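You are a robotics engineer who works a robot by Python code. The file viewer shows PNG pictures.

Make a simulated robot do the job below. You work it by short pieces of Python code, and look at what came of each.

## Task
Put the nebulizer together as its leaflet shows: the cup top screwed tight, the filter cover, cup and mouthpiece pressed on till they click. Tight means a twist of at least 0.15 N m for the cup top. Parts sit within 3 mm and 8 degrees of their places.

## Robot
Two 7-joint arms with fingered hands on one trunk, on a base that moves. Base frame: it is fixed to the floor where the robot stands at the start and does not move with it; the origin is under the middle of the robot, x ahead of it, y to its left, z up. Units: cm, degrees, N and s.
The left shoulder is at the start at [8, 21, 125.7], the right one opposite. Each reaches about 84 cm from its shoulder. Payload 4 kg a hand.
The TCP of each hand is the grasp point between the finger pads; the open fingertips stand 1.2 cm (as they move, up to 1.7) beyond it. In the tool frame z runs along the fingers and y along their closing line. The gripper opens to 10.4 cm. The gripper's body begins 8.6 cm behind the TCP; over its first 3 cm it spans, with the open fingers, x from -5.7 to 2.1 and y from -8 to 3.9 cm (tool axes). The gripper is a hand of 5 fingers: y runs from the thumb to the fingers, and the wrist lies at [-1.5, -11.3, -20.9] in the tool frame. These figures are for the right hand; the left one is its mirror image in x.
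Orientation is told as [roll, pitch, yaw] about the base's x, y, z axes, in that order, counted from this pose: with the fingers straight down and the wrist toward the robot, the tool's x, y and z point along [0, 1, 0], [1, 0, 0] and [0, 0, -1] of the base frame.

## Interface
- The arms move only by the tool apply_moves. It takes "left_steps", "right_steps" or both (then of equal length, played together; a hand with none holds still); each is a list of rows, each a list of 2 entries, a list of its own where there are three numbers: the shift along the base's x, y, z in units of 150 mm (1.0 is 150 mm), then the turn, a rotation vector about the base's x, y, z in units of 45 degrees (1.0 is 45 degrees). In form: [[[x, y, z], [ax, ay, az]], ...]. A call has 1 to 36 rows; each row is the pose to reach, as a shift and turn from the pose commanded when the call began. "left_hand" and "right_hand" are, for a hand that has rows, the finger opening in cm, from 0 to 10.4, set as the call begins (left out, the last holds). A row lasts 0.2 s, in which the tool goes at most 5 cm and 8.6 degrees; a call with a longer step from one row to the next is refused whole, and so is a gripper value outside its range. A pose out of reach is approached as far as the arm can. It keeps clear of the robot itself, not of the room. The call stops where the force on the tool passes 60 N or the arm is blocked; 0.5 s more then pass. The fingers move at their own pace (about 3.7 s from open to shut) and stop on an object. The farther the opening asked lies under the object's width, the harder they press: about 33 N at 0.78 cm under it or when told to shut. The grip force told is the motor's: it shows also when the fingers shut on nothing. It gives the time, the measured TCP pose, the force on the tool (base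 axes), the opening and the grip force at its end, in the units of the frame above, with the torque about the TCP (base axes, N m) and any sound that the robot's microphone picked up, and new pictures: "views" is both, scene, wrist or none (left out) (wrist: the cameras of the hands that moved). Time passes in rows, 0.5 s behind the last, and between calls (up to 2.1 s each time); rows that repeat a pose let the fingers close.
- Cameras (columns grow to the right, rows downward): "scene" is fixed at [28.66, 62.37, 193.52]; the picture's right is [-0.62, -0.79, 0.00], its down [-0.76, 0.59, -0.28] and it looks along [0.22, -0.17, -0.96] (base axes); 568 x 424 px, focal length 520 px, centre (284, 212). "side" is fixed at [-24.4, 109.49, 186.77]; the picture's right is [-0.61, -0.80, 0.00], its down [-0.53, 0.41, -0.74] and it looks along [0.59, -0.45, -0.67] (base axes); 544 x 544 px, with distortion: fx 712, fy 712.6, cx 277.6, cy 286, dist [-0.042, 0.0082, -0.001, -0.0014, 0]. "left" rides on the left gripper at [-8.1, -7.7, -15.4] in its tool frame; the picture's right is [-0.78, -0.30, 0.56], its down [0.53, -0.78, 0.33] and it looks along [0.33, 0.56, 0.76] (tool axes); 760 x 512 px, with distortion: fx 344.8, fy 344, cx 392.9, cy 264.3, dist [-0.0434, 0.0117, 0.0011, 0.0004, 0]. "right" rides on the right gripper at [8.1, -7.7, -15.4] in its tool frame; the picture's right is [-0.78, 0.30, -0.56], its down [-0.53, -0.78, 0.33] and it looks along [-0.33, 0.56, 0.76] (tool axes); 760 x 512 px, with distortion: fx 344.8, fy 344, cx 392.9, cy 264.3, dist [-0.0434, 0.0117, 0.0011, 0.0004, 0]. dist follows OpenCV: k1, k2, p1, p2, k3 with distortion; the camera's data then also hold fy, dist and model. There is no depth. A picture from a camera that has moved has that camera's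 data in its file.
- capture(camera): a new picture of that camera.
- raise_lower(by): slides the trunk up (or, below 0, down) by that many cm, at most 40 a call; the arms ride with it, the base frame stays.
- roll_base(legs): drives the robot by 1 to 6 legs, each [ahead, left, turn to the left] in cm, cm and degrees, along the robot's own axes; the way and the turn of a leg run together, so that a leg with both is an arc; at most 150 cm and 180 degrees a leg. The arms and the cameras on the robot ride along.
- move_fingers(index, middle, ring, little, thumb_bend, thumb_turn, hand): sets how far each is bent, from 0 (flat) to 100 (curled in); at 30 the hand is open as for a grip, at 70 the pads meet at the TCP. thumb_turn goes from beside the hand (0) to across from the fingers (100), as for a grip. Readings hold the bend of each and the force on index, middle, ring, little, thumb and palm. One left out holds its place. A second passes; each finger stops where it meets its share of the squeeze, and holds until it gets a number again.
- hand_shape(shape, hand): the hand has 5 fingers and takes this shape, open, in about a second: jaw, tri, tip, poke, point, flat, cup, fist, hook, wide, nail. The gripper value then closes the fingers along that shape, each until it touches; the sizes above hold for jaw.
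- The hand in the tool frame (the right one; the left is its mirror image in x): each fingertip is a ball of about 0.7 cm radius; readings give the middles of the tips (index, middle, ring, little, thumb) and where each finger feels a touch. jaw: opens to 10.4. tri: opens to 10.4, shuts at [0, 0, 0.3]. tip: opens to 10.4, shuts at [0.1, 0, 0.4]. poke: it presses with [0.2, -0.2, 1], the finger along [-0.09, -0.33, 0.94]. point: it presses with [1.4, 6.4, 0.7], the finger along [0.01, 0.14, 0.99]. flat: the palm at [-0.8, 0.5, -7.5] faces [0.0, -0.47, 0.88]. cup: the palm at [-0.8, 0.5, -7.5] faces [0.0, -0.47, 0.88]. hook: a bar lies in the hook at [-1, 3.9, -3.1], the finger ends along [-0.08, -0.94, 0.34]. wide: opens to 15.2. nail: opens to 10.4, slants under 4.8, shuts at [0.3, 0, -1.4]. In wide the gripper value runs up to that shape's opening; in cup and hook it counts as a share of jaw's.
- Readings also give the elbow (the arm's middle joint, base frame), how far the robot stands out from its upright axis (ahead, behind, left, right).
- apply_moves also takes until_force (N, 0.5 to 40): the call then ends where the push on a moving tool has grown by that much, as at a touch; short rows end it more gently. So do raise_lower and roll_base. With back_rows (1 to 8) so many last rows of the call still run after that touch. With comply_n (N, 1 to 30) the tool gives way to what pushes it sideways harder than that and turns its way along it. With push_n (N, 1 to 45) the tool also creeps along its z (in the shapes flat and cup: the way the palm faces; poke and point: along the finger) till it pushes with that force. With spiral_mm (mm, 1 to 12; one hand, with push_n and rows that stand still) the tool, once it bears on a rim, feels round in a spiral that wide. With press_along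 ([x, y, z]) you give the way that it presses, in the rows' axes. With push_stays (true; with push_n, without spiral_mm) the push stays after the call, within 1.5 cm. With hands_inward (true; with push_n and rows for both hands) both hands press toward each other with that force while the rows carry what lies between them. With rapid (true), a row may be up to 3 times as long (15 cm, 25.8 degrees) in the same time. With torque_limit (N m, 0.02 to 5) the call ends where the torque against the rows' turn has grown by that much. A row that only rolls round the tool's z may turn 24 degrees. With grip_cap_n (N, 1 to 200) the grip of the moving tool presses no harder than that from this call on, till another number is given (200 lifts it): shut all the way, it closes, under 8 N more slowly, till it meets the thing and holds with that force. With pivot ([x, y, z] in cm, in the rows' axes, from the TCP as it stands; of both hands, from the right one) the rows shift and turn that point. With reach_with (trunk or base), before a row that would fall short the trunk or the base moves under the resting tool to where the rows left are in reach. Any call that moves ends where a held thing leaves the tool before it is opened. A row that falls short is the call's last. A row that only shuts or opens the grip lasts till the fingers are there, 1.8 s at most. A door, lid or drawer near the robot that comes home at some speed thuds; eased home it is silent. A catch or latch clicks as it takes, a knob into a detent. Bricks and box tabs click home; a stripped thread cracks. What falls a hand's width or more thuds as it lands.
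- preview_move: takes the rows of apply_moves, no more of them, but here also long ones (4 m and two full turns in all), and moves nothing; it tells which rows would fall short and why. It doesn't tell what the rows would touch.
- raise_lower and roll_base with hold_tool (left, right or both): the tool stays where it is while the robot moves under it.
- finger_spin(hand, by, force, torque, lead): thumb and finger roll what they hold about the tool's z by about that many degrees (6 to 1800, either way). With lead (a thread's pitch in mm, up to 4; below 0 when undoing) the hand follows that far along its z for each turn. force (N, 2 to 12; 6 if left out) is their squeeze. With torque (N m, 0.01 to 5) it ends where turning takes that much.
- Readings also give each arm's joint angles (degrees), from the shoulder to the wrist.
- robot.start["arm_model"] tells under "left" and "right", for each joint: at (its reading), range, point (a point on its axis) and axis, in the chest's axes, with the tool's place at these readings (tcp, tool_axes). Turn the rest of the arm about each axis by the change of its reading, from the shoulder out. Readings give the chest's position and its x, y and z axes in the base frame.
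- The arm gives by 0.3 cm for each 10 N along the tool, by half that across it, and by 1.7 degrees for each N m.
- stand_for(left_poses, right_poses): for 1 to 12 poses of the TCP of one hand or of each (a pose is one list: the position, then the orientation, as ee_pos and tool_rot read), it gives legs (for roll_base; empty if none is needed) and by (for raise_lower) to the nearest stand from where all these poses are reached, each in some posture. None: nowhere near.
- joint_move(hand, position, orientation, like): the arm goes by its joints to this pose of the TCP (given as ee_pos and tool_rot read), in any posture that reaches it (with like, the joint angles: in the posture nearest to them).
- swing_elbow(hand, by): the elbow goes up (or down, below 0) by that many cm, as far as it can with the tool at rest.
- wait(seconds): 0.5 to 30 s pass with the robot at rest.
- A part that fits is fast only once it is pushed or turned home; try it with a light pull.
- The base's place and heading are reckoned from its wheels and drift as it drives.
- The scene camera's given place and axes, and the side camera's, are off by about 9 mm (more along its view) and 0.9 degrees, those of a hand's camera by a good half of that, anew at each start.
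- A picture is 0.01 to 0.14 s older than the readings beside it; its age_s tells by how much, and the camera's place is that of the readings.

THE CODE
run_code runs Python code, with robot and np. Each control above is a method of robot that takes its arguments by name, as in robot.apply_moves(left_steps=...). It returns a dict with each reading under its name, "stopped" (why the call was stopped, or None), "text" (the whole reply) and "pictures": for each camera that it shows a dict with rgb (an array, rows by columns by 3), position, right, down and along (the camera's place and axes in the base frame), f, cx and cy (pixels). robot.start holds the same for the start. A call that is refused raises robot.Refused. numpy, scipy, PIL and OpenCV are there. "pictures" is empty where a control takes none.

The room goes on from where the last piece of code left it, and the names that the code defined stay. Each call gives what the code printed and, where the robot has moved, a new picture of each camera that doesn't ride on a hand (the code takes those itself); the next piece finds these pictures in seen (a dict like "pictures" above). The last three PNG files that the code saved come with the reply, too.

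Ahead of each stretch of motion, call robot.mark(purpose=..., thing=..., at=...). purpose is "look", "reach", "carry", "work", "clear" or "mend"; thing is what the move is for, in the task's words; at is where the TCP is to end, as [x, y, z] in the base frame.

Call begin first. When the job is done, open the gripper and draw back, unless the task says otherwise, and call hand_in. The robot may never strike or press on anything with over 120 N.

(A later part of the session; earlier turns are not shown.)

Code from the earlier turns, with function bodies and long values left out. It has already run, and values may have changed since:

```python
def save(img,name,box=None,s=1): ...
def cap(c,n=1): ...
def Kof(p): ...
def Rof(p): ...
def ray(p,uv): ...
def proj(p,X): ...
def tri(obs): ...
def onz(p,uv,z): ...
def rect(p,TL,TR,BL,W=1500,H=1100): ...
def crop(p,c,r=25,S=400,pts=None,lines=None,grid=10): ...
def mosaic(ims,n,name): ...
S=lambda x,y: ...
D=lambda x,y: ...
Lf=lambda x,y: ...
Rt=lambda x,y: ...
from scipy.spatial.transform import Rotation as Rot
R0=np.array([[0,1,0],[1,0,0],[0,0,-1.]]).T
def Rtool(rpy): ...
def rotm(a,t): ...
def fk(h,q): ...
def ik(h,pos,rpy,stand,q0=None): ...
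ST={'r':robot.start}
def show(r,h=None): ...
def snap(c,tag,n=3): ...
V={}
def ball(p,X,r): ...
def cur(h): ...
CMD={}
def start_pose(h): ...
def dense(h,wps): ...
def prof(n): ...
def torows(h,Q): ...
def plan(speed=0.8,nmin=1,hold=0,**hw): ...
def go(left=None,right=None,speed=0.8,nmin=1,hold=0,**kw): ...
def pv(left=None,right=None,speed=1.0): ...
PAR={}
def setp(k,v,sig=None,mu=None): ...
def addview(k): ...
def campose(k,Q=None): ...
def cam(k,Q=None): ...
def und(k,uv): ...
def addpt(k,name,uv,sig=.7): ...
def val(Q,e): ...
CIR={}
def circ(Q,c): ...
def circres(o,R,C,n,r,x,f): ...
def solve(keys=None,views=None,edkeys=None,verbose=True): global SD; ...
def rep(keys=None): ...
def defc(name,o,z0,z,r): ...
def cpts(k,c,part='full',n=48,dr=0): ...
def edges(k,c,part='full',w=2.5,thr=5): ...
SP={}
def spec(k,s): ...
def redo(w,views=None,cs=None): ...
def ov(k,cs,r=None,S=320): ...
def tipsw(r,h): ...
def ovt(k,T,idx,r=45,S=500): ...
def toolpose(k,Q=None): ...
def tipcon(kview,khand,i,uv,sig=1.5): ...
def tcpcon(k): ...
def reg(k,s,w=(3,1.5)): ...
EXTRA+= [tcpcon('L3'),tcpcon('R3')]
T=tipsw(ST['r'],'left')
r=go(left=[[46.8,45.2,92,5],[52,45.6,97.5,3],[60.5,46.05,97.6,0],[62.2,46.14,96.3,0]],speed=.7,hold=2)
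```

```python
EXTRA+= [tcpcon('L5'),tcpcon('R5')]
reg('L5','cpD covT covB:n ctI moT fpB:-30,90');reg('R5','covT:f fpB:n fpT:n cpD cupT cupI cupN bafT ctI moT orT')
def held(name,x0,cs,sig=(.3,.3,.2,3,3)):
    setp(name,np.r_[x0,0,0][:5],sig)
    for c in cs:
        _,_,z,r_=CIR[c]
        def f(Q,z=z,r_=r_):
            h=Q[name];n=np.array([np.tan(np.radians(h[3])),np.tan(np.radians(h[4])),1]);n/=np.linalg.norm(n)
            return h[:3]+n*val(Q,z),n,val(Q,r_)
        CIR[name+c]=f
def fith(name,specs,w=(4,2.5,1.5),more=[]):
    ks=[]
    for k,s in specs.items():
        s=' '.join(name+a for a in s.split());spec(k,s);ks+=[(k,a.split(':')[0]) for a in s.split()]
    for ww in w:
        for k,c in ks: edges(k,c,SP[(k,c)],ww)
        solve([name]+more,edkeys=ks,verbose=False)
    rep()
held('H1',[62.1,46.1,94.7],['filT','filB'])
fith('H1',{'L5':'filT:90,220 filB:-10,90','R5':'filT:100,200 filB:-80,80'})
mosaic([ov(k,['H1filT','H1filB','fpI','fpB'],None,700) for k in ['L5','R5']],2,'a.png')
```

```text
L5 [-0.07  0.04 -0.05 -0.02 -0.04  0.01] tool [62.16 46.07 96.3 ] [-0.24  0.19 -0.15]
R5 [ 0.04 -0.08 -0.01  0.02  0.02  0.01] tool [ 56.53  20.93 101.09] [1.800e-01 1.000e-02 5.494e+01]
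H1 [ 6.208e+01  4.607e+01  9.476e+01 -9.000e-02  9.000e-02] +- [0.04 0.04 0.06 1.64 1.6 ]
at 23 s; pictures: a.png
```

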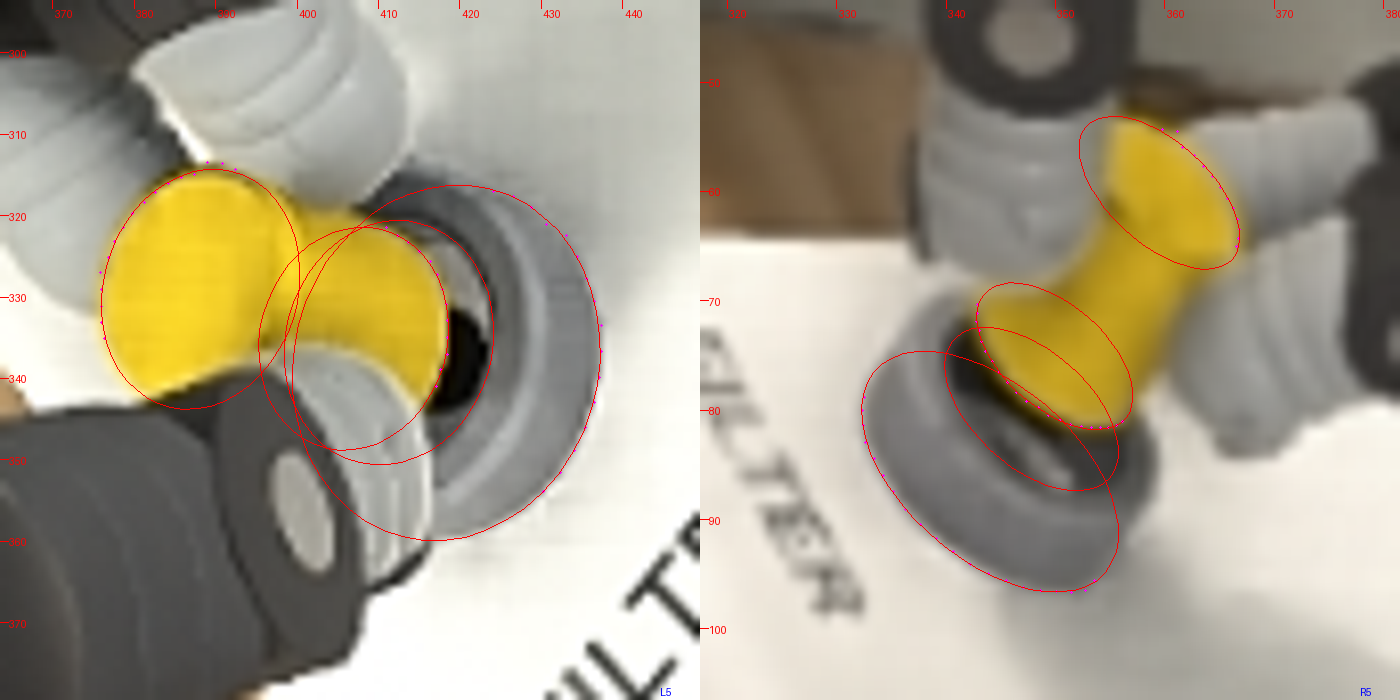

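```python
robot.mark(purpose='carry',thing='filter',at=[62.33,46.21,94.9])
r=go(left=[[62.33,46.21,95.9,0],[62.33,46.21,94.9,0]],nmin=8,until_force=3)
snap('left','L6');snap('right','R6')
reg('L6','cpD covT covB:n ctI moT fpB:-30,70');reg('R6','covT:f fpB:n cpD cupT cupI cupN bafT ctI moT orT')
held('H2',[62.22,46.14,r['left_ee_pos'][2]-1.52],['filT','filB'])
fith('H2',{'L6':'filT:90,220','R6':'filT:100,200'})
mosaic([ov(k,['H2filT','fpI','fpB'],36,700) for k in ['L6','R6']],2,'a.png')
```

```text
t 25.3 stopped: stopped in row 8 (left hand): the force on the tool changed by as much as was asked; the commanded pose now lies on the row's line, as far along as the tool got
left pos [62.3, 46.29, 95.14] rot [-0.3, 0.1, 0.0] F [0.5, 0.3, -0.1] T [-0.01, 0.02, 0.0] gap 0.59 grip 6.7 ff [2.0, 5.9, 0.0, 0.1, 7.6, 0.1]
   q [45.3, 48.6, -79.0, 105.3, 32.1, -76.1, 30.6] elbow [27.43, 63.45, 105.47] tips [[-0.83, 0.92, 0.38], [0.8, 0.98, 0.35], [2.48, -0.37, -6.47], [3.71, -0.51, -7.12], [0.0, -1.3, 0.21]]
{'left_touch': [[-0.43, 0.53, 0.41], [0.62, 0.54, 0.35], None, None, [-0.07, -0.74, 0.25]], "left joints allow a turn about the tool's z of": [190.0, -60.0], 'stopped in row 8 (left hand)': "the force on the tool changed by as much as was asked; the commanded pose now lies on the row's line, as far along as the tool got"}
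L6 [-0.06  0.11  0.11  0.01 -0.02  0.01] tool [62.31 46.18 95.09] [-0.24  0.11 -0.15]
R6 [ 0.02 -0.05  0.01 -0.02  0.    0.02] tool [ 56.55  20.92 101.05] [ 1.900e-01 -1.000e-02  5.497e+01]
H2 [ 6.214e+01  4.617e+01  9.358e+01 -4.000e-02 -1.400e-01] +- [0.1  0.1  0.1  2.75 2.8 ]
at 25 s; pictures: scene, side, a.png
```

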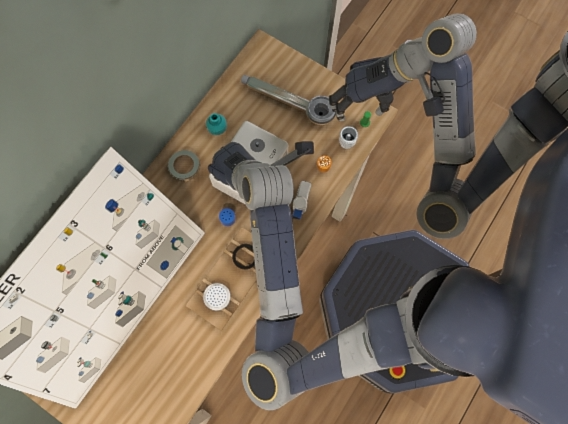

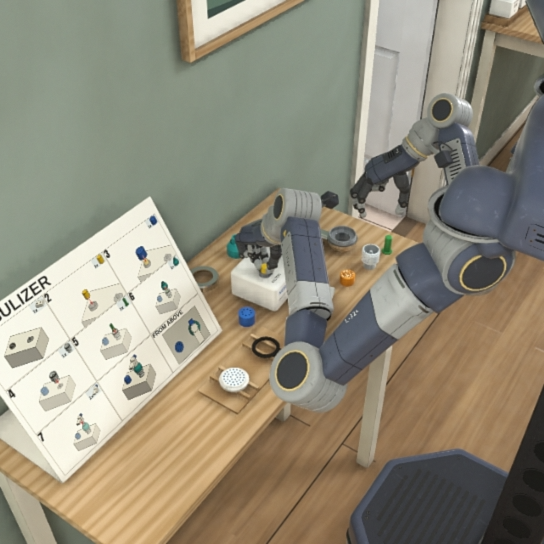

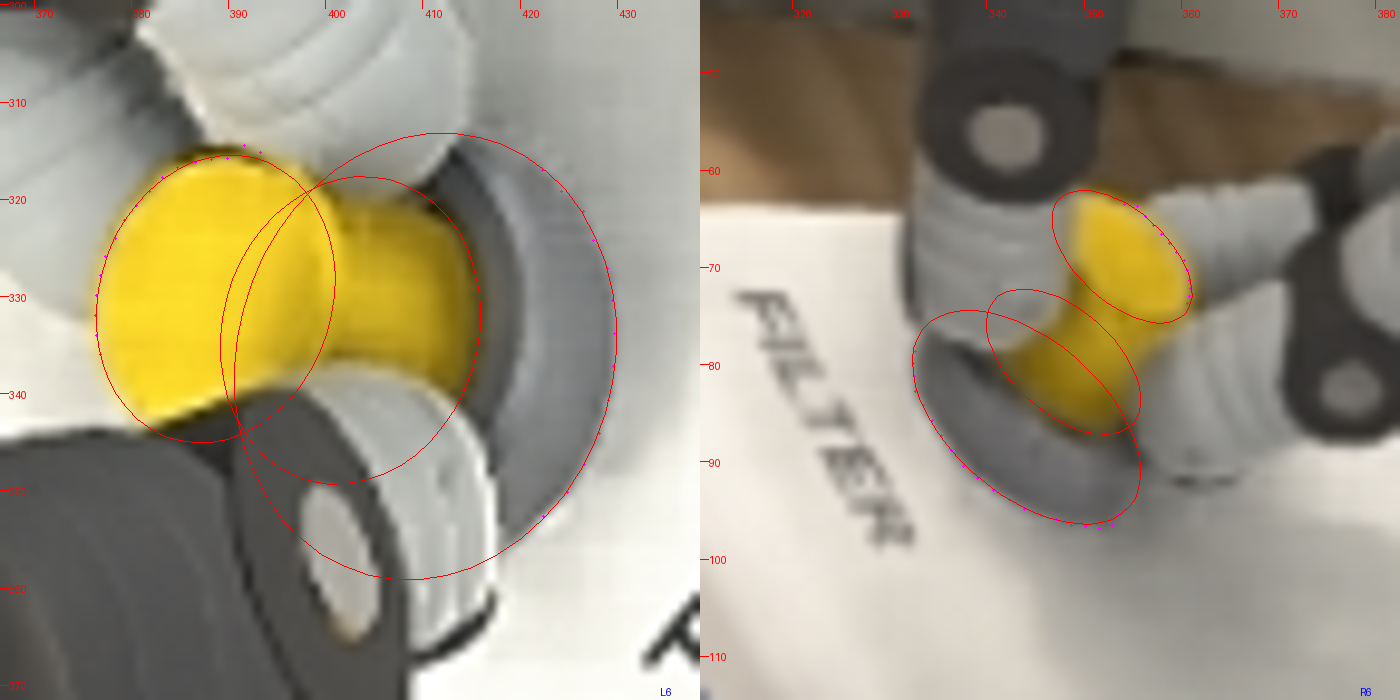

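```python
p=cam('R1')
E={'left':[Lf(250,657),Lf(360,497)],'back':[Lf(420,496),Lf(620,601)],'right':[Lf(636,640),Lf(577,785)]}
for k,e in E.items():
    a,b=[onz(p,u,93.1) for u in e];d=(b-a)/np.linalg.norm(b-a);print(k,a.round(2),b.round(2),np.degrees(np.arctan2(d[1],d[0])),[round(float(d[0]*(PAR[o][1]-a[1])-d[1]*(PAR[o][0]-a[0])),2) for o in ['cover','ctop','cport','fport']])
pv(left=[[62.3,46.2,98,3],[59.6,52.3,97,17],[59.31,52.92,93,19],[59.31,52.92,88.1,19]])
```

```text
left [58.47 47.61 93.1 ] [65.87 50.75 93.1 ] 22.944914556633194 [4.56, -12.93, -10.8, -2.81]
back [67.95 49.33 93.1 ] [72.   39.09 93.1 ] -68.42991128180688 [-6.71, 7.0, -5.23, -6.5]
right [71.17 37.   93.1 ] [63.98 34.14 93.1 ] -158.29845231150279 [-19.18, -1.98, -3.85, -11.81]
every row is in reach
left fingertips at the last pose, as now bent (base frame): [[60.5, 52.3, 87.6], [60.0, 53.9, 87.6], [58.1, 55.0, 94.5], [57.7, 56.1, 95.1], [58.1, 52.4, 87.7]]
at 25 s; pictures: scene, side
```

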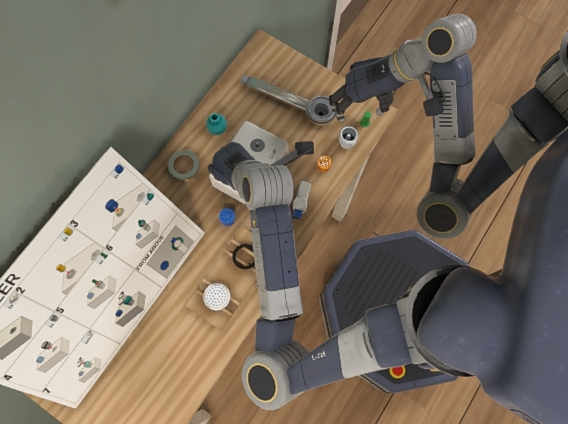

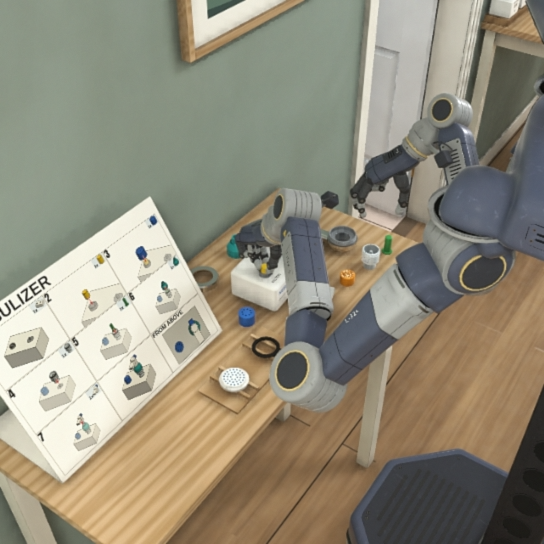

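```python
def go(left=None,right=None,speed=0.8,nmin=1,hold=0,lead=0,**kw):
    hw={h:w for h,w in [('left',left),('right',right)] if w is not None}
    rows,ends=plan(speed,nmin,hold,**hw)
    rows={k:[[[0,0,0],[0,0,0]]]*lead+v for k,v in rows.items()}
    r=robot.apply_moves(**rows,**kw)
    for h in hw: CMD[h]=None if (r['stopped'] or 'push_n' in kw or 'comply_n' in kw) else ends[h]
    show(r,list(hw)[0] if len(hw)==1 else None);return r
CMD['left']=np.array([62.33,46.21,95.1,0,0,0.])
robot.mark(purpose='reach',thing='filter cover',at=[59.36,52.98,88.0])
r=go(left=[[62.33,46.21,97.6,1],[59.7,52.3,97.2,11],[59.36,52.98,93.5,13],[59.36,52.98,88.0,13]],left_hand=5.0,lead=4,speed=.55)
snap('left','L7');snap('right','R7')
reg('L7','cpD covT covB:n fpB:-60,60');reg('R7','fpB:n cpD cupT cupI cupN bafT ctI moT orT')
held('H3',[62.22,46.14,93.35],['filT','filB'])
fith('H3',{'L7':'filT','R7':'filT'})
T=tipsw(r,'left')
mosaic([ov(k,['H3filT','fpI','fpB'],36,500) for k in ['L7','R7']]+[ovt('L7',T,[0,1,4],90,500)],3,'a.png')
```

```text
t 29.5 stopped: None
left pos [59.37, 52.9, 87.82] rot [-0.2, 0.1, 13.1] F [0.7, -0.3, 0.2] T [0.03, 0.02, -0.04] gap 5.04 grip 0.0 ff [0.0, 0.0, 0.0, 0.1, 0.0, 0.0]
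   q [63.4, 37.3, -89.6, 103.0, 19.6, -68.2, 31.3] elbow [20.28, 61.07, 101.89] tips [[-0.92, 3.2, 0.4], [0.82, 3.16, 0.46], [2.42, -0.71, -5.4], [3.72, -0.89, -6.19], [0.02, -3.45, 0.3]]
{"left joints allow a turn about the tool's z of": [200.0, -80.0]}
L7 [-0.06  0.09 -0.03  0.03  0.    0.02] tool [59.33 52.88 87.86] [-0.24  0.07 13.13]
R7 [ 0.03 -0.04 -0.   -0.03  0.01  0.01] tool [ 56.55  20.93 101.06] [ 1.900e-01 -2.000e-02  5.498e+01]
H3 [62.26 46.19 93.38 -2.06 -0.72] +- [0.06 0.04 0.04 0.75 1.01]
at 29 s; pictures: scene, side, a.png
```

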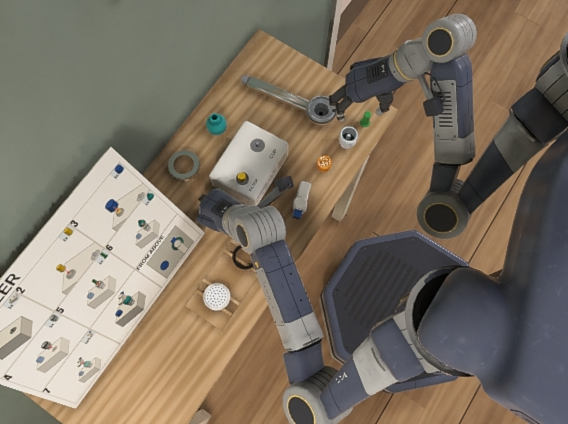

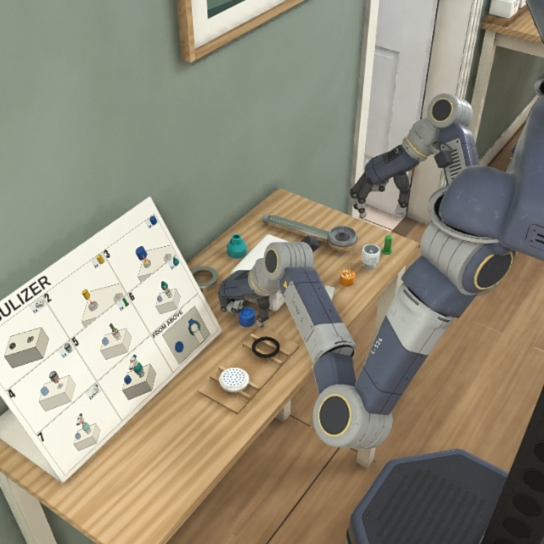

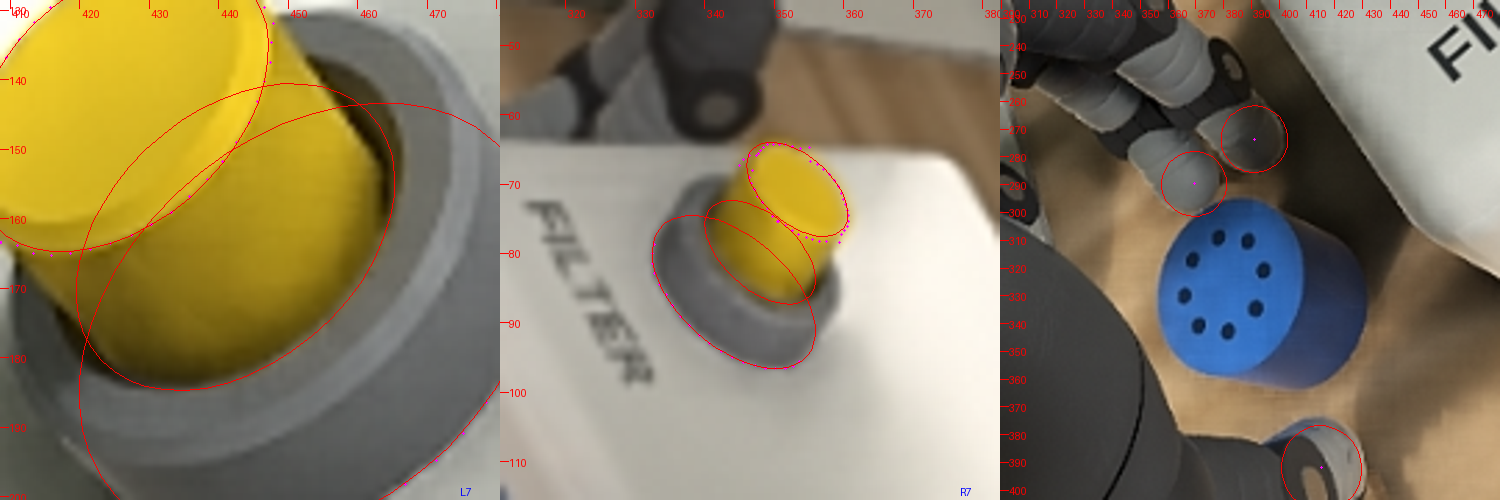

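```python
robot.mark(purpose='reach',thing='filter cover',at=[59.42,53.03,88.3])
r=go(left=[[59.42,53.03,88.3,13]],left_hand=0,grip_cap_n=24,hold=6)
snap('left','L8')
if r['left_finger_gap']>2 and r['left_finger_force']>10:
    robot.mark(purpose='carry',thing='filter cover',at=[62.33,46.21,97.6])
    r=go(left=[[59.42,53.03,94.5,12],[59.9,51.8,98,9],[62.0,46.9,98.4,2],[62.33,46.21,97.6,0]],speed=.65,hold=2)
    snap('left','L9');snap('right','R9')
    mosaic([crop(V['L8'],(400,330),50,500),crop(V['L9'],(400,330),50,500),crop(V['R9'],(352,60),40,500)],3,'a.png')
```

```text
t 31.3 stopped: None
left pos [59.35, 52.93, 88.13] rot [-0.2, 0.0, 13.1] F [0.1, -0.4, -0.5] T [0.02, -0.01, -0.03] gap 2.09 grip 23.8 ff [11.3, 11.2, 0.0, 0.1, 21.7, 0.0]
   q [63.2, 37.7, -89.2, 103.3, 20.0, -68.7, 31.3] elbow [20.05, 61.17, 101.54] tips [[-1.1, 1.63, 0.36], [0.77, 1.86, 0.42], [2.47, -0.67, -5.95], [3.59, -0.84, -6.57], [-0.02, -2.16, 0.27]]
{'left_mean force': [-0.02, 0.09, -0.01], 'left_touch': [[-0.76, 1.29, 0.37], [0.59, 1.4, 0.46], None, None, [0.06, -1.65, 0.2]], 'right_mean force': [0.13, 0.38, -0.02], "left joints allow a turn about the tool's z of": [200.0, -80.0]}
t 33.4 stopped: None
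left pos [62.38, 46.16, 97.52] rot [-0.2, 0.3, 0.1] F [-0.6, 0.1, 0.5] T [0.01, 0.02, 0.02] gap 2.07 grip 24.1 ff [13.5, 12.2, 0.0, 0.0, 23.2, 0.0]
   q [43.5, 51.4, -75.9, 106.7, 34.8, -79.8, 31.5] elbow [28.72, 64.15, 106.54] tips [[-0.85, 1.72, 0.34], [0.77, 1.86, 0.42], [2.63, -0.47, -6.44], [3.72, -0.51, -7.03], [-0.08, -2.15, 0.28]]
{'left_mean force': [-0.23, -0.25, -0.39], 'left_touch': [[-0.7, 1.31, 0.36], [0.55, 1.37, 0.45], None, None, [0.01, -1.7, 0.22]], 'right_mean force': [0.04, 0.02, 0.03], "left joints allow a turn about the tool's z of": [190.0, -60.0]}
at 33 s; pictures: scene, side, a.png
```

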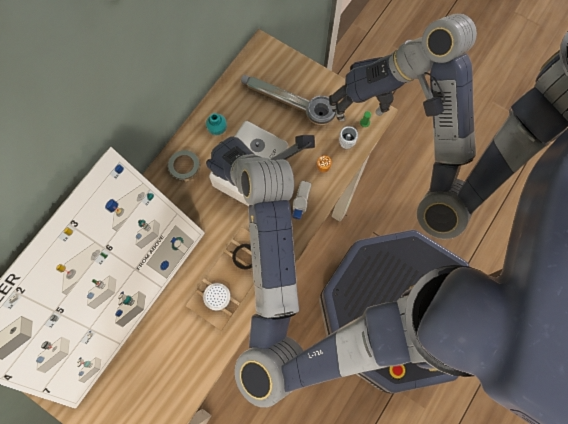

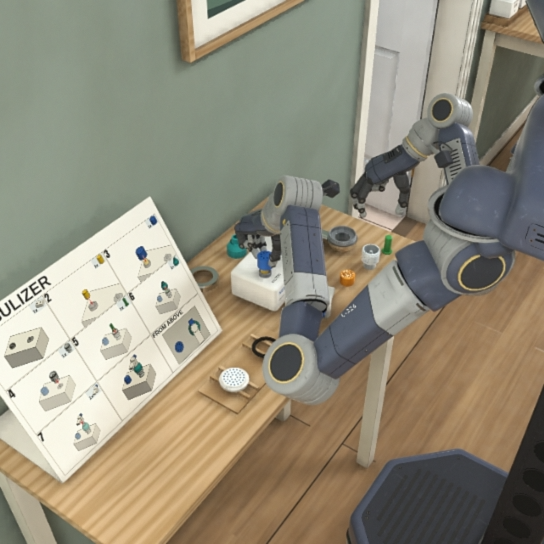

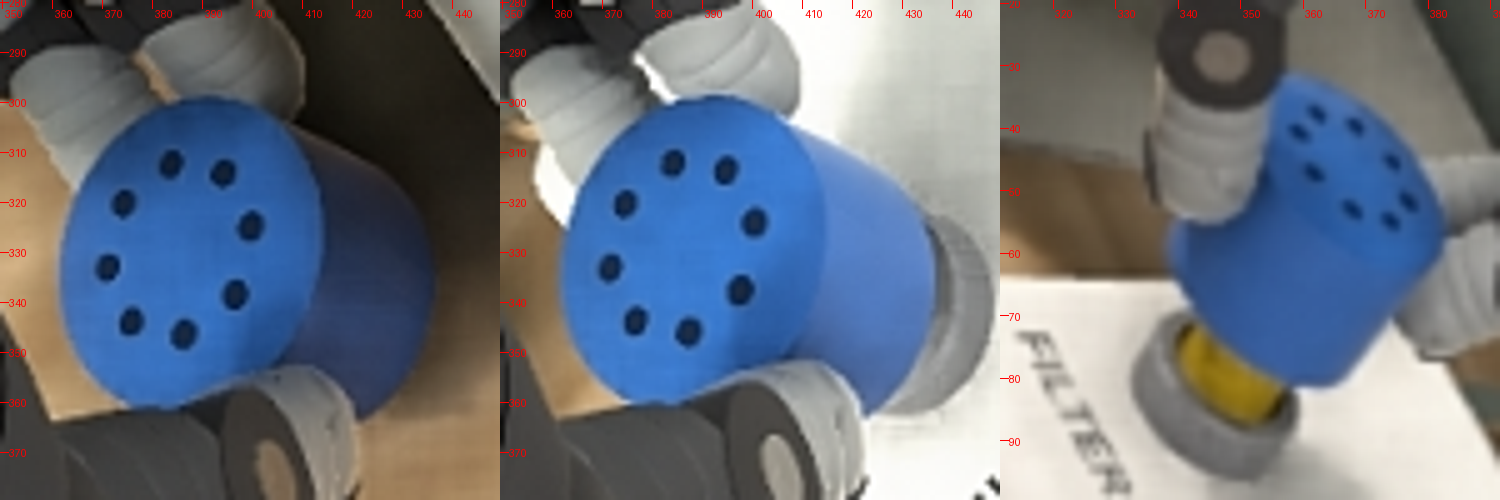

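```python
reg('L9','cpD ctI moT fpB:-40,50');reg('R9','fpB:n fpT:n cpD cupT cupI cupN bafT ctI moT orT')
held('H4',[62.3,46.15,95.75],['covT','covB'])
fith('H4',{'L9':'covT:-20,240 covB:-35,80','R9':'covT:80,220 covB:-85,85'})
mosaic([ov(k,['H4covT','H4covB','fpB'],None,600) for k in ['L9','R9']],2,'a.png')
```

```text
L9 [-0.08  0.11 -0.08  0.06  0.02 -0.02] tool [62.27 46.16 97.51] [-0.06  0.31  0.07]
R9 [ 0.03 -0.05  0.   -0.04  0.    0.  ] tool [ 56.54  20.92 101.07] [ 1.900e-01 -4.000e-02  5.497e+01]
H4 [62.02 46.16 95.73  1.39 -1.59] +- [0.03 0.03 0.03 0.69 0.54]
at 33 s; pictures: a.png
```

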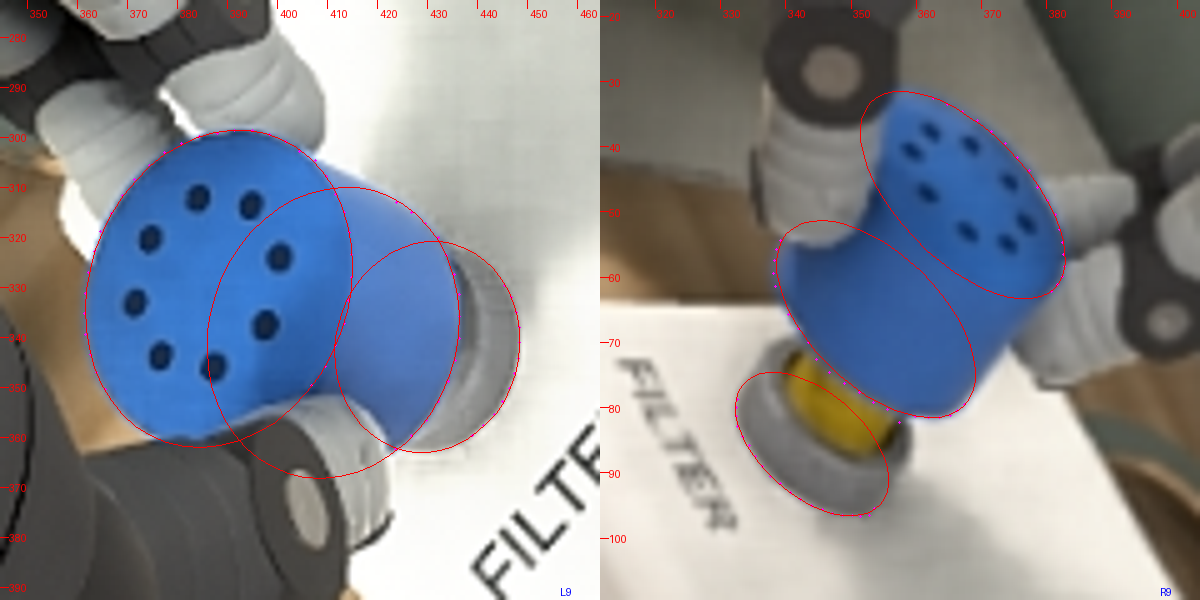

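```python
robot.mark(purpose='carry',thing='filter cover',at=[62.5,46.22,95.2])
r=go(left=[[62.5,46.22,96.6,-.8,-.9,0],[62.5,46.22,95.2,-.8,-.9,0]],nmin=9,until_force=5)
snap('left','L10');snap('right','R10')
reg('L10','cpD ctI moT');reg('R10','cpD cupT cupI cupN bafT ctI moT orT')
held('H5',[62.22,46.14,r['left_ee_pos'][2]-1.78],['covT','covB'])
fith('H5',{'L10':'covT:-20,240 covB:-35,80','R10':'covT:80,220 covB:-85,85'})
mosaic([ov(k,['H5covT','H5covB','fpB'],None,500) for k in ['L10','R10']],2,'a.png')
```

```text
t 35.5 stopped: None
left pos [62.49, 46.2, 95.22] rot [-0.7, -0.8, 0.1] F [-1.2, 0.2, 1.9] T [-0.01, -0.03, 0.0] gap 2.07 grip 23.8 ff [13.5, 12.3, 0.1, 0.0, 23.6, 0.0]
   q [45.9, 47.5, -78.7, 105.7, 31.4, -75.3, 30.1] elbow [27.34, 63.19, 105.08] tips [[-0.85, 1.72, 0.34], [0.77, 1.86, 0.42], [2.63, -0.47, -6.44], [3.72, -0.51, -7.03], [-0.08, -2.15, 0.28]]
{'left_touch': [[-0.72, 1.3, 0.36], [0.54, 1.46, 0.43], None, None, [0.01, -1.7, 0.13]], "left joints allow a turn about the tool's z of": [190.0, -140.0]}
L10 [-0.08 -0.02 -0.04 -0.02  0.03 -0.01] tool [62.45 46.18 95.25] [-0.73 -0.85  0.04]
R10 [ 0.03 -0.05  0.01 -0.03  0.01  0.02] tool [ 56.54  20.92 101.06] [ 1.900e-01 -4.000e-02  5.497e+01]
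H5 [62.25 46.15 93.45  0.49 -0.47] +- [0.03 0.03 0.04 0.72 0.54]
at 35 s; pictures: scene, side, a.png
```

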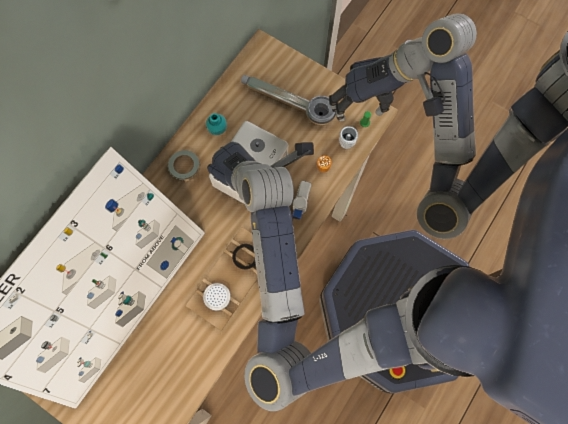

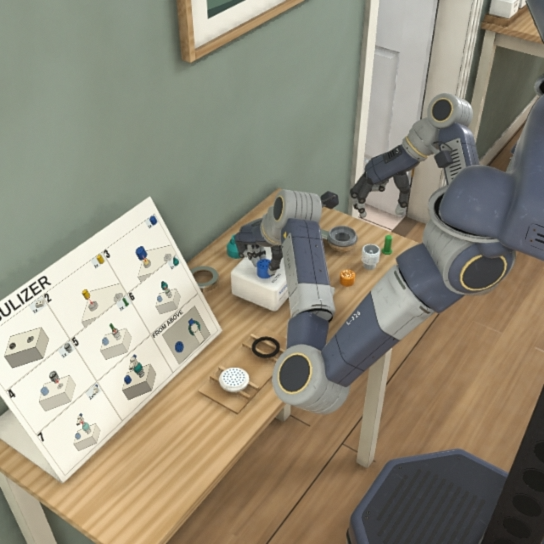

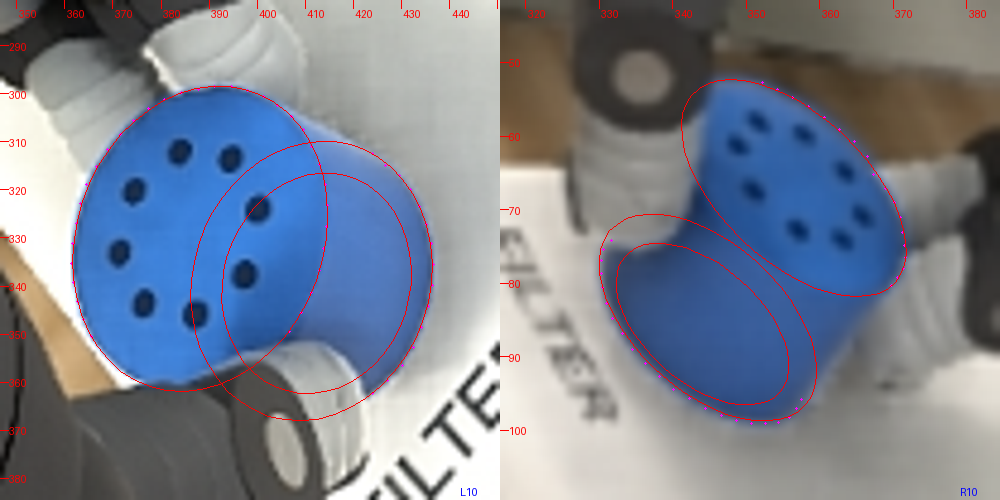

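```python
robot.mark(purpose='work',thing='filter cover',at=[62.5,46.22,95.0])
r=go(left=[[62.48,46.22,94.3,-.8,-.9,0]],nmin=7,hold=2,until_force=20)
print([l for l in r['text'].split('\n') if not l.startswith(('left_','right_'))])
```

```text
t 37.4 stopped: None
left pos [62.35, 46.21, 94.86] rot [-0.8, -1.4, 0.0] F [-2.6, -1.0, 16.1] T [-0.01, 0.07, 0.01] gap 2.05 grip 24.1 ff [12.8, 12.2, 0.0, 0.0, 26.0, 0.0]
   q [46.2, 47.0, -79.0, 105.3, 30.9, -74.4, 29.8] elbow [27.3, 63.21, 105.06] tips [[-0.88, 1.6, 0.39], [0.85, 1.74, 0.44], [2.5, -0.43, -6.42], [3.72, -0.51, -7.03], [0.03, -2.17, 0.33]]
{'left_mean force': [-3.02, -0.19, 16.26], 'left_touch': [[-0.71, 1.3, 0.28], [0.59, 1.33, 0.44], None, None, [0.04, -1.71, 0.36]], 'right_mean force': [-0.01, 0.08, -0.25], "left joints allow a turn about the tool's z of": [190.0, -70.0], 'heard': 'snap'}
['time: 37.4', "left joints allow a turn about the tool's z of: [190.0, -70.0]", 'trunk travel left (down, up): [-63.2, 20.8]', 'robot x, y, heading: [18.11, 20.25, 18.1]', 'stands out: [55.8, 27.0, 45.5, 29.8]', 'chest position: [18.19, 20.48, 125.65]', 'chest axes: [[0.9512, 0.3085, 0.0], [-0.3085, 0.9512, -0.0004], [-0.0002, 0.0004, 1.0]]', 'heard: snap']
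at 37 s; pictures: scene, side
```

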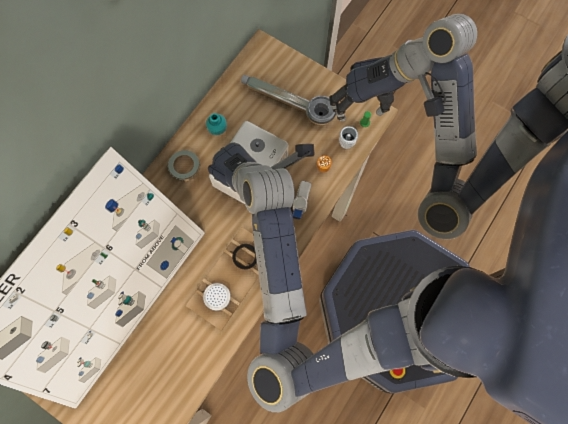

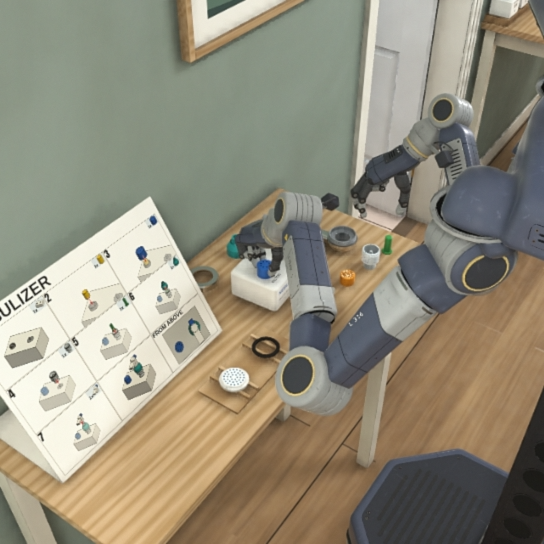

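```python
robot.mark(purpose='work',thing='filter cover',at=[62.48,46.22,95.2])
r=go(left=[[62.48,46.22,95.22,-.8,-.9,0]],nmin=3,hold=2)
snap('left','L11');snap('right','R11')
reg('L11','cpD ctI moT');reg('R11','cpD cupT cupI cupN bafT ctI moT orT')
held('H6',[62.22,46.14,93.32],['covT','covB'])
fith('H6',{'L11':'covT:-20,240 covB:-35,80','R11':'covT:80,220 covB:-85,85'})
```

```text
t 38.5 stopped: None
left pos [62.44, 46.15, 95.24] rot [-0.7, -0.9, 0.2] F [-0.9, -0.1, -0.9] T [0.0, -0.03, -0.01] gap 2.06 grip 24.4 ff [12.4, 11.2, 0.0, 0.0, 22.8, 0.1]
   q [45.9, 47.3, -78.6, 105.6, 31.2, -75.4, 29.9] elbow [27.19, 63.06, 105.05] tips [[-0.88, 1.6, 0.39], [0.94, 1.87, 0.45], [2.5, -0.43, -6.42], [3.72, -0.51, -7.03], [0.03, -2.17, 0.33]]
{'left_mean force': [-0.51, -0.56, 0.51], 'left_touch': [[-0.79, 1.31, 0.31], [0.55, 1.39, 0.42], None, None, [0.04, -1.74, 0.29]], 'right_mean force': [0.16, -0.34, 0.02], "left joints allow a turn about the tool's z of": [190.0, -140.0]}
L11 [-0.02  0.13  0.12  0.05  0.01 -0.05] tool [62.42 46.17 95.21] [-0.65 -0.83  0.05]
R11 [ 0.03 -0.05 -0.   -0.03  0.01  0.  ] tool [ 56.54  20.92 101.09] [ 2.100e-01 -5.000e-02  5.496e+01]
H6 [6.221e+01 4.615e+01 9.337e+01 5.800e-01 6.000e-02] +- [0.03 0.03 0.04 0.72 0.54]
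at 39 s; pictures: scene, side
```

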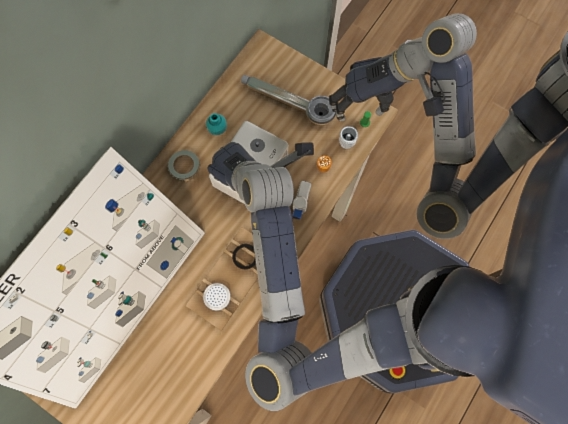

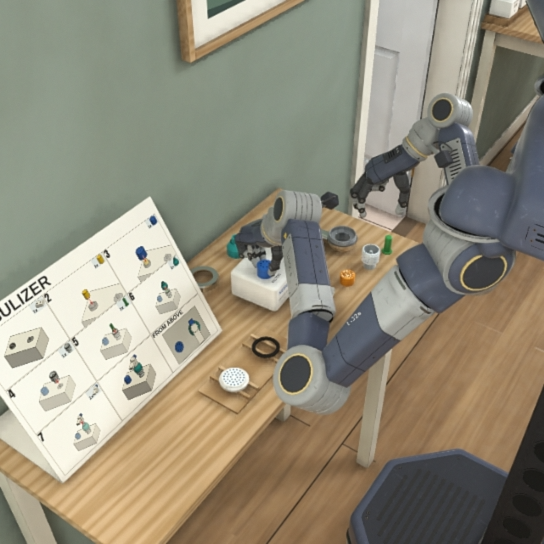

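```python
r=go(left=[[62.48,46.22,95.42,-.8,-.9,0]],nmin=1,hold=2)
```

```text
t 39.2 stopped: None
left pos [62.43, 46.16, 95.28] rot [-0.7, -0.9, 0.2] F [-1.4, -1.4, -3.9] T [0.01, 0.02, 0.0] gap 2.0 grip 24.3 ff [12.1, 11.0, 0.0, 0.0, 22.5, 0.0]
   q [45.9, 47.3, -78.6, 105.7, 31.3, -75.5, 29.9] elbow [27.22, 63.13, 104.87] tips [[-0.88, 1.6, 0.39], [0.94, 1.87, 0.45], [2.5, -0.43, -6.42], [3.72, -0.51, -7.03], [0.03, -2.17, 0.33]]
{'left_mean force': [-0.72, -0.82, -2.63], 'left_touch': [[-0.74, 1.28, 0.37], [0.63, 1.36, 0.44], None, None, [-0.07, -1.69, 0.2]], 'right_mean force': [-0.05, 0.29, 0.17], "left joints allow a turn about the tool's z of": [190.0, -60.0]}
at 39 s; pictures: scene, side
```

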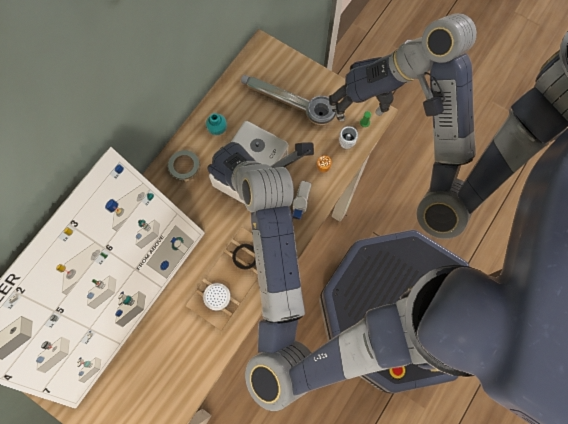

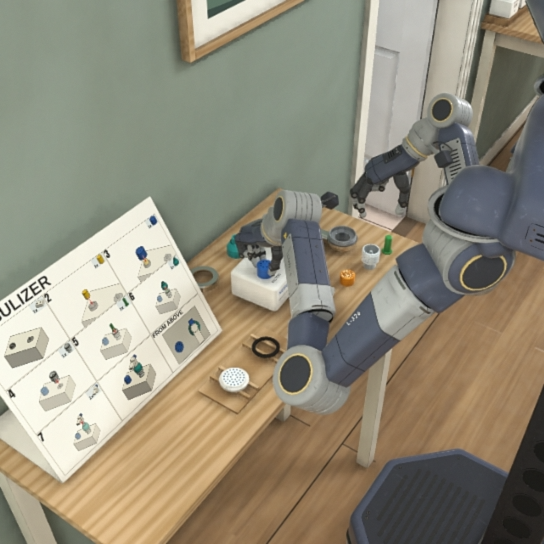

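```python
X,e=tri([(cam('R2'),Lf(802,672)),(cam('R0'),Rt(265,224)),(cam('L0'),Lf(1023,178))]);print(X,e,onz(cam('R2'),Lf(747,672),X[2]))
pv(left=[[62.48,46.22,98,-3],[59.5,52,100,-45]])
pv(right=[[57.16,21.57,95,55],[57.16,21.57,89.7,55],[57.16,21.57,95,55],[60,28,99,60],[66.32,39.22,99,70],[66.32,39.22,96.5,70]])
```

```text
[65.9255281  21.68000542 89.27480187] [[0.1, -0.4], [0.1, 0.6], [-0.1, -0.1]] [62.87578872 22.02869164 89.27480187]
every row is in reach
left fingertips at the last pose, as now bent (base frame): [[60.0, 50.2, 99.5], [61.4, 51.4, 99.5], [61.0, 54.1, 106.4], [61.8, 55.0, 106.9], [57.9, 53.6, 99.6]]
every row is in reach
right fingertips at the last pose, as now bent (base frame): [[66.8, 42.9, 96.2], [68.5, 42.3, 96.2], [68.5, 37.6, 102.1], [69.5, 37.1, 102.8], [65.0, 35.6, 96.3]]
at 39 s; pictures: scene, side
```

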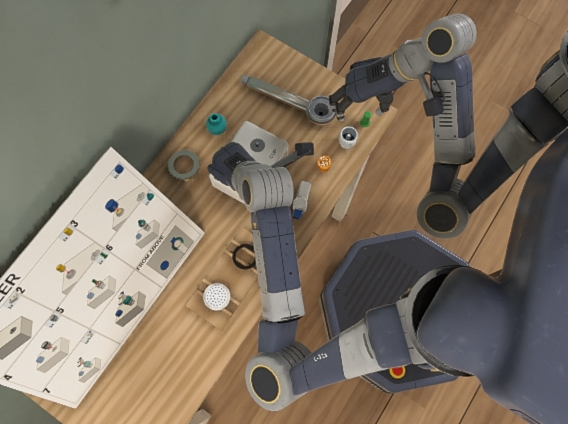

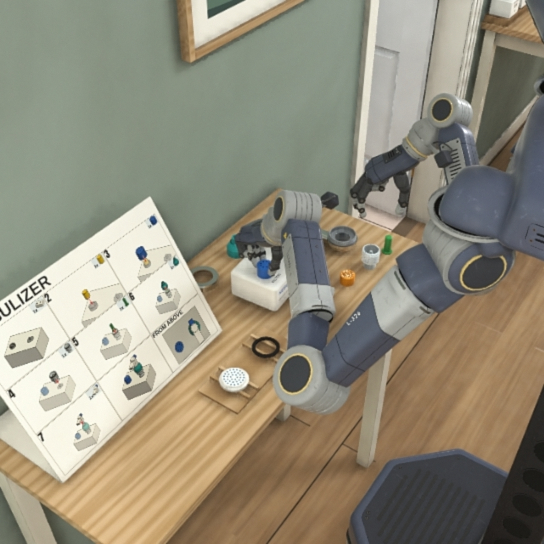

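```python
robot.mark(purpose='reach',thing='cup',at=[57.17,21.66,89.75])
r=go(left=[[62.48,46.22,98,-2],[58,54,100,-45]],right=[[57.17,21.66,95,55],[57.17,21.66,89.75,55]],left_hand=5.6,lead=4,speed=.7)
snap('left','L12');snap('right','R12')
EXTRA+=[tcpcon('L12'),tcpcon('R12')]
reg('L12','cpD ctI moT orT');reg('R12','cpD cupT cupI cupN bafT moT orT')
T=tipsw(r,'right');mosaic([ovt('R12',T,[0,1,4],90,700)],1,'a.png');save(V['L12']['rgb'],'b.png',None,1.5)
```

```text
t 43.6 stopped: None
left pos [57.86, 54.04, 100.05] rot [-0.1, 0.0, -44.8] F [0.0, 0.1, -0.2] T [-0.02, 0.03, 0.0] gap 5.61 grip 0.1 ff [0.0, 0.0, 0.0, 0.0, 0.0, 0.0]
   q [58.6, 59.1, -69.2, 94.9, 80.9, -80.5, -35.9] elbow [23.56, 67.86, 109.67] tips [[-0.73, 3.51, 0.43], [0.9, 3.48, 0.42], [2.51, -0.68, -5.46], [3.67, -0.8, -6.21], [-0.02, -3.59, 0.29]]
right pos [57.26, 21.61, 89.81] rot [0.2, 0.0, 54.9] F [0.1, 0.8, -0.2] T [0.0, -0.01, 0.0] gap 5.92 grip 0.0 ff [0.1, 0.0, 0.0, 0.0, 0.0, 0.1]
   q [-95.8, 30.5, 110.0, 121.3, 2.9, -89.3, -58.9] elbow [24.14, 16.67, 100.42] tips [[0.87, 3.67, 0.4], [-1.01, 3.79, 0.47], [-2.51, -0.73, -5.47], [-3.64, -0.81, -6.18], [-0.02, -3.82, 0.28]]
{"left joints allow a turn about the tool's z of": [150.0, -180.0], "right joints allow a turn about the tool's z of": [110.0, -40.0]}
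L12 [-0.05  0.01 -0.05  0.01  0.03  0.06] tool [57.93 53.91 99.97] [-1.100e-01  3.000e-02 -4.488e+01]
R12 [ 0.1   0.02 -0.    0.02 -0.08  0.04] tool [57.23 21.6  89.86] [1.300e-01 2.000e-02 5.496e+01]
at 44 s; pictures: scene, side, a.png, b.png
```

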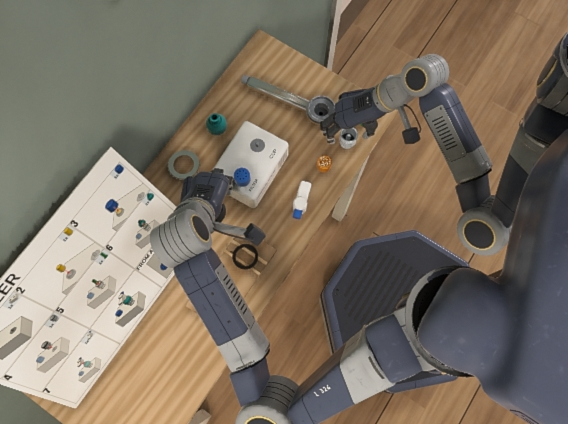

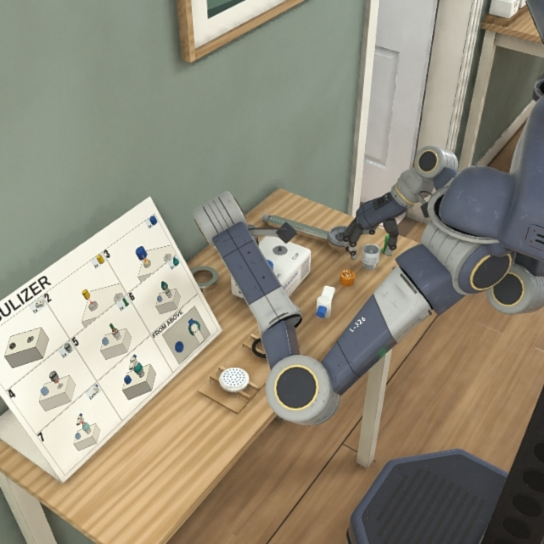

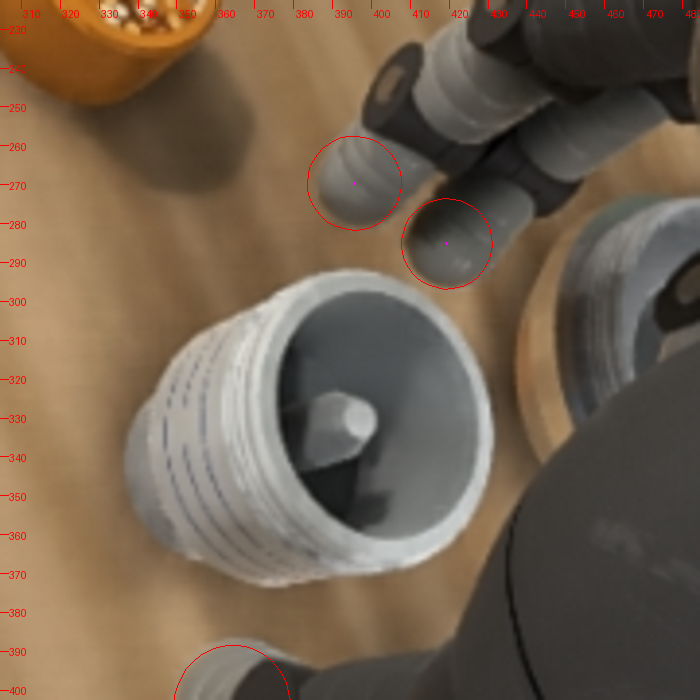

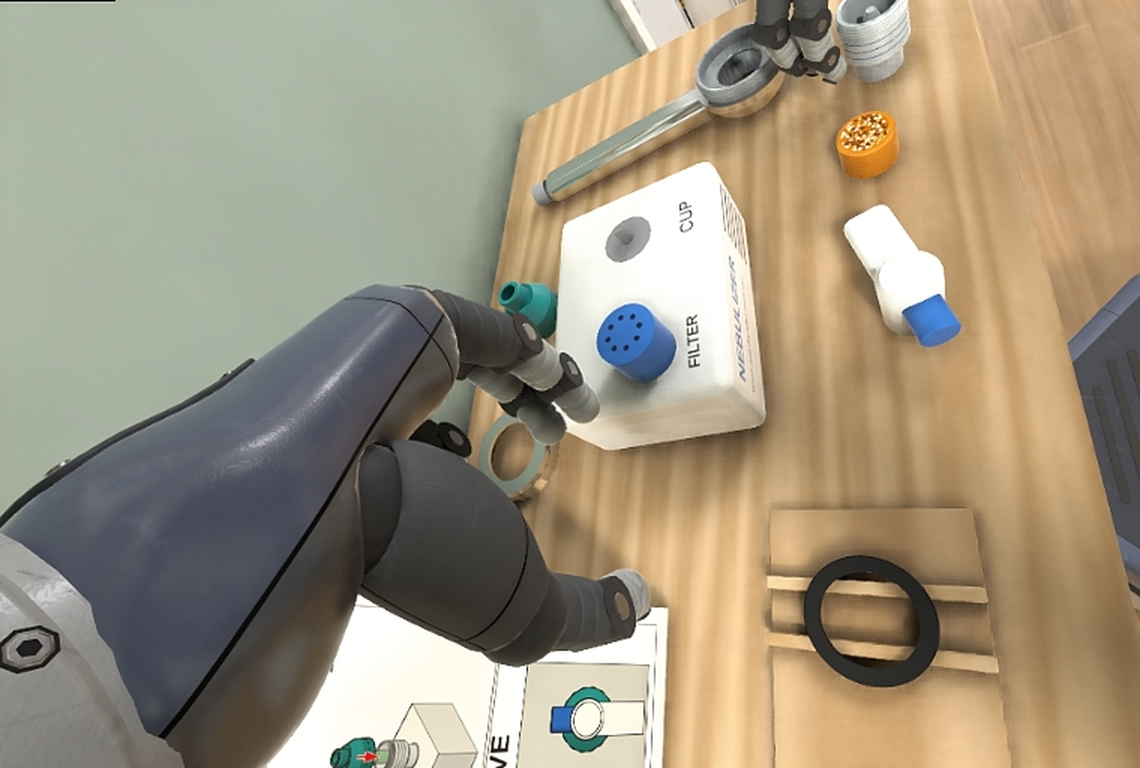

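```python
robot.mark(purpose='reach',thing='cup',at=[57.17,21.66,89.75])
r=go(right=[[57.17,21.66,89.75,55]],right_hand=0,grip_cap_n=28,hold=6)
snap('right','R13')
if r['right_finger_gap']>2 and r['right_finger_force']>10:
    robot.mark(purpose='carry',thing='cup',at=[66.36,39.35,98.3])
    r=go(right=[[57.3,22,94,55],[60.5,28,99,57],[65.6,38,99.4,60],[66.36,39.35,98.3,60]],speed=.7,hold=2)
    snap('left','L14');snap('right','R14')
    mosaic([crop(V['R13'],(385,335),60,500),crop(V['R14'],(385,335),60,500),crop(V['L14'],(400,140),50,500)],3,'a.png')
```

```text
t 46.5 stopped: None
right pos [57.27, 21.57, 89.83] rot [0.2, 0.1, 54.9] F [-0.1, 0.6, 0.7] T [-0.02, -0.04, 0.01] gap 2.42 grip 28.0 ff [14.1, 13.3, 0.0, 0.0, 27.6, 0.1]
   q [-95.8, 30.5, 110.0, 121.4, 2.8, -89.4, -58.9] elbow [24.29, 16.46, 100.14] tips [[0.93, 2.11, 0.48], [-1.07, 1.94, 0.41], [-2.51, -0.49, -6.55], [-3.64, -0.6, -7.02], [-0.08, -2.3, 0.3]]
{'left_mean force': [0.04, -0.07, -0.05], 'right_mean force': [0.03, -0.04, -0.09], 'right_touch': [[0.8, 1.76, 0.47], [-0.9, 1.76, 0.39], None, None, [-0.02, -1.89, 0.35]], "right joints allow a turn about the tool's z of": [110.0, -40.0]}
t 49.0 stopped: None
right pos [66.35, 39.33, 98.38] rot [0.0, 0.0, 59.7] F [-0.4, 0.7, -0.5] T [-0.02, 0.02, 0.0] gap 2.41 grip 27.8 ff [13.9, 13.2, 0.1, 0.1, 27.7, 0.0]
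   q [-61.8, 52.3, 60.7, 90.3, -20.4, -87.9, -45.7] elbow [34.56, 26.12, 106.73] tips [[0.93, 2.11, 0.48], [-1.07, 1.94, 0.41], [-2.54, -0.41, -6.66], [-3.64, -0.6, -7.02], [-0.08, -2.3, 0.3]]
{'left_mean force': [0.39, -0.42, -0.03], 'right_mean force': [0.36, 0.91, 0.18], 'right_touch': [[0.77, 1.68, 0.46], [-0.79, 1.74, 0.46], None, None, [0.0, -1.89, 0.32]], "right joints allow a turn about the tool's z of": [150.0, -120.0]}
at 49 s; pictures: scene, side, a.png
```

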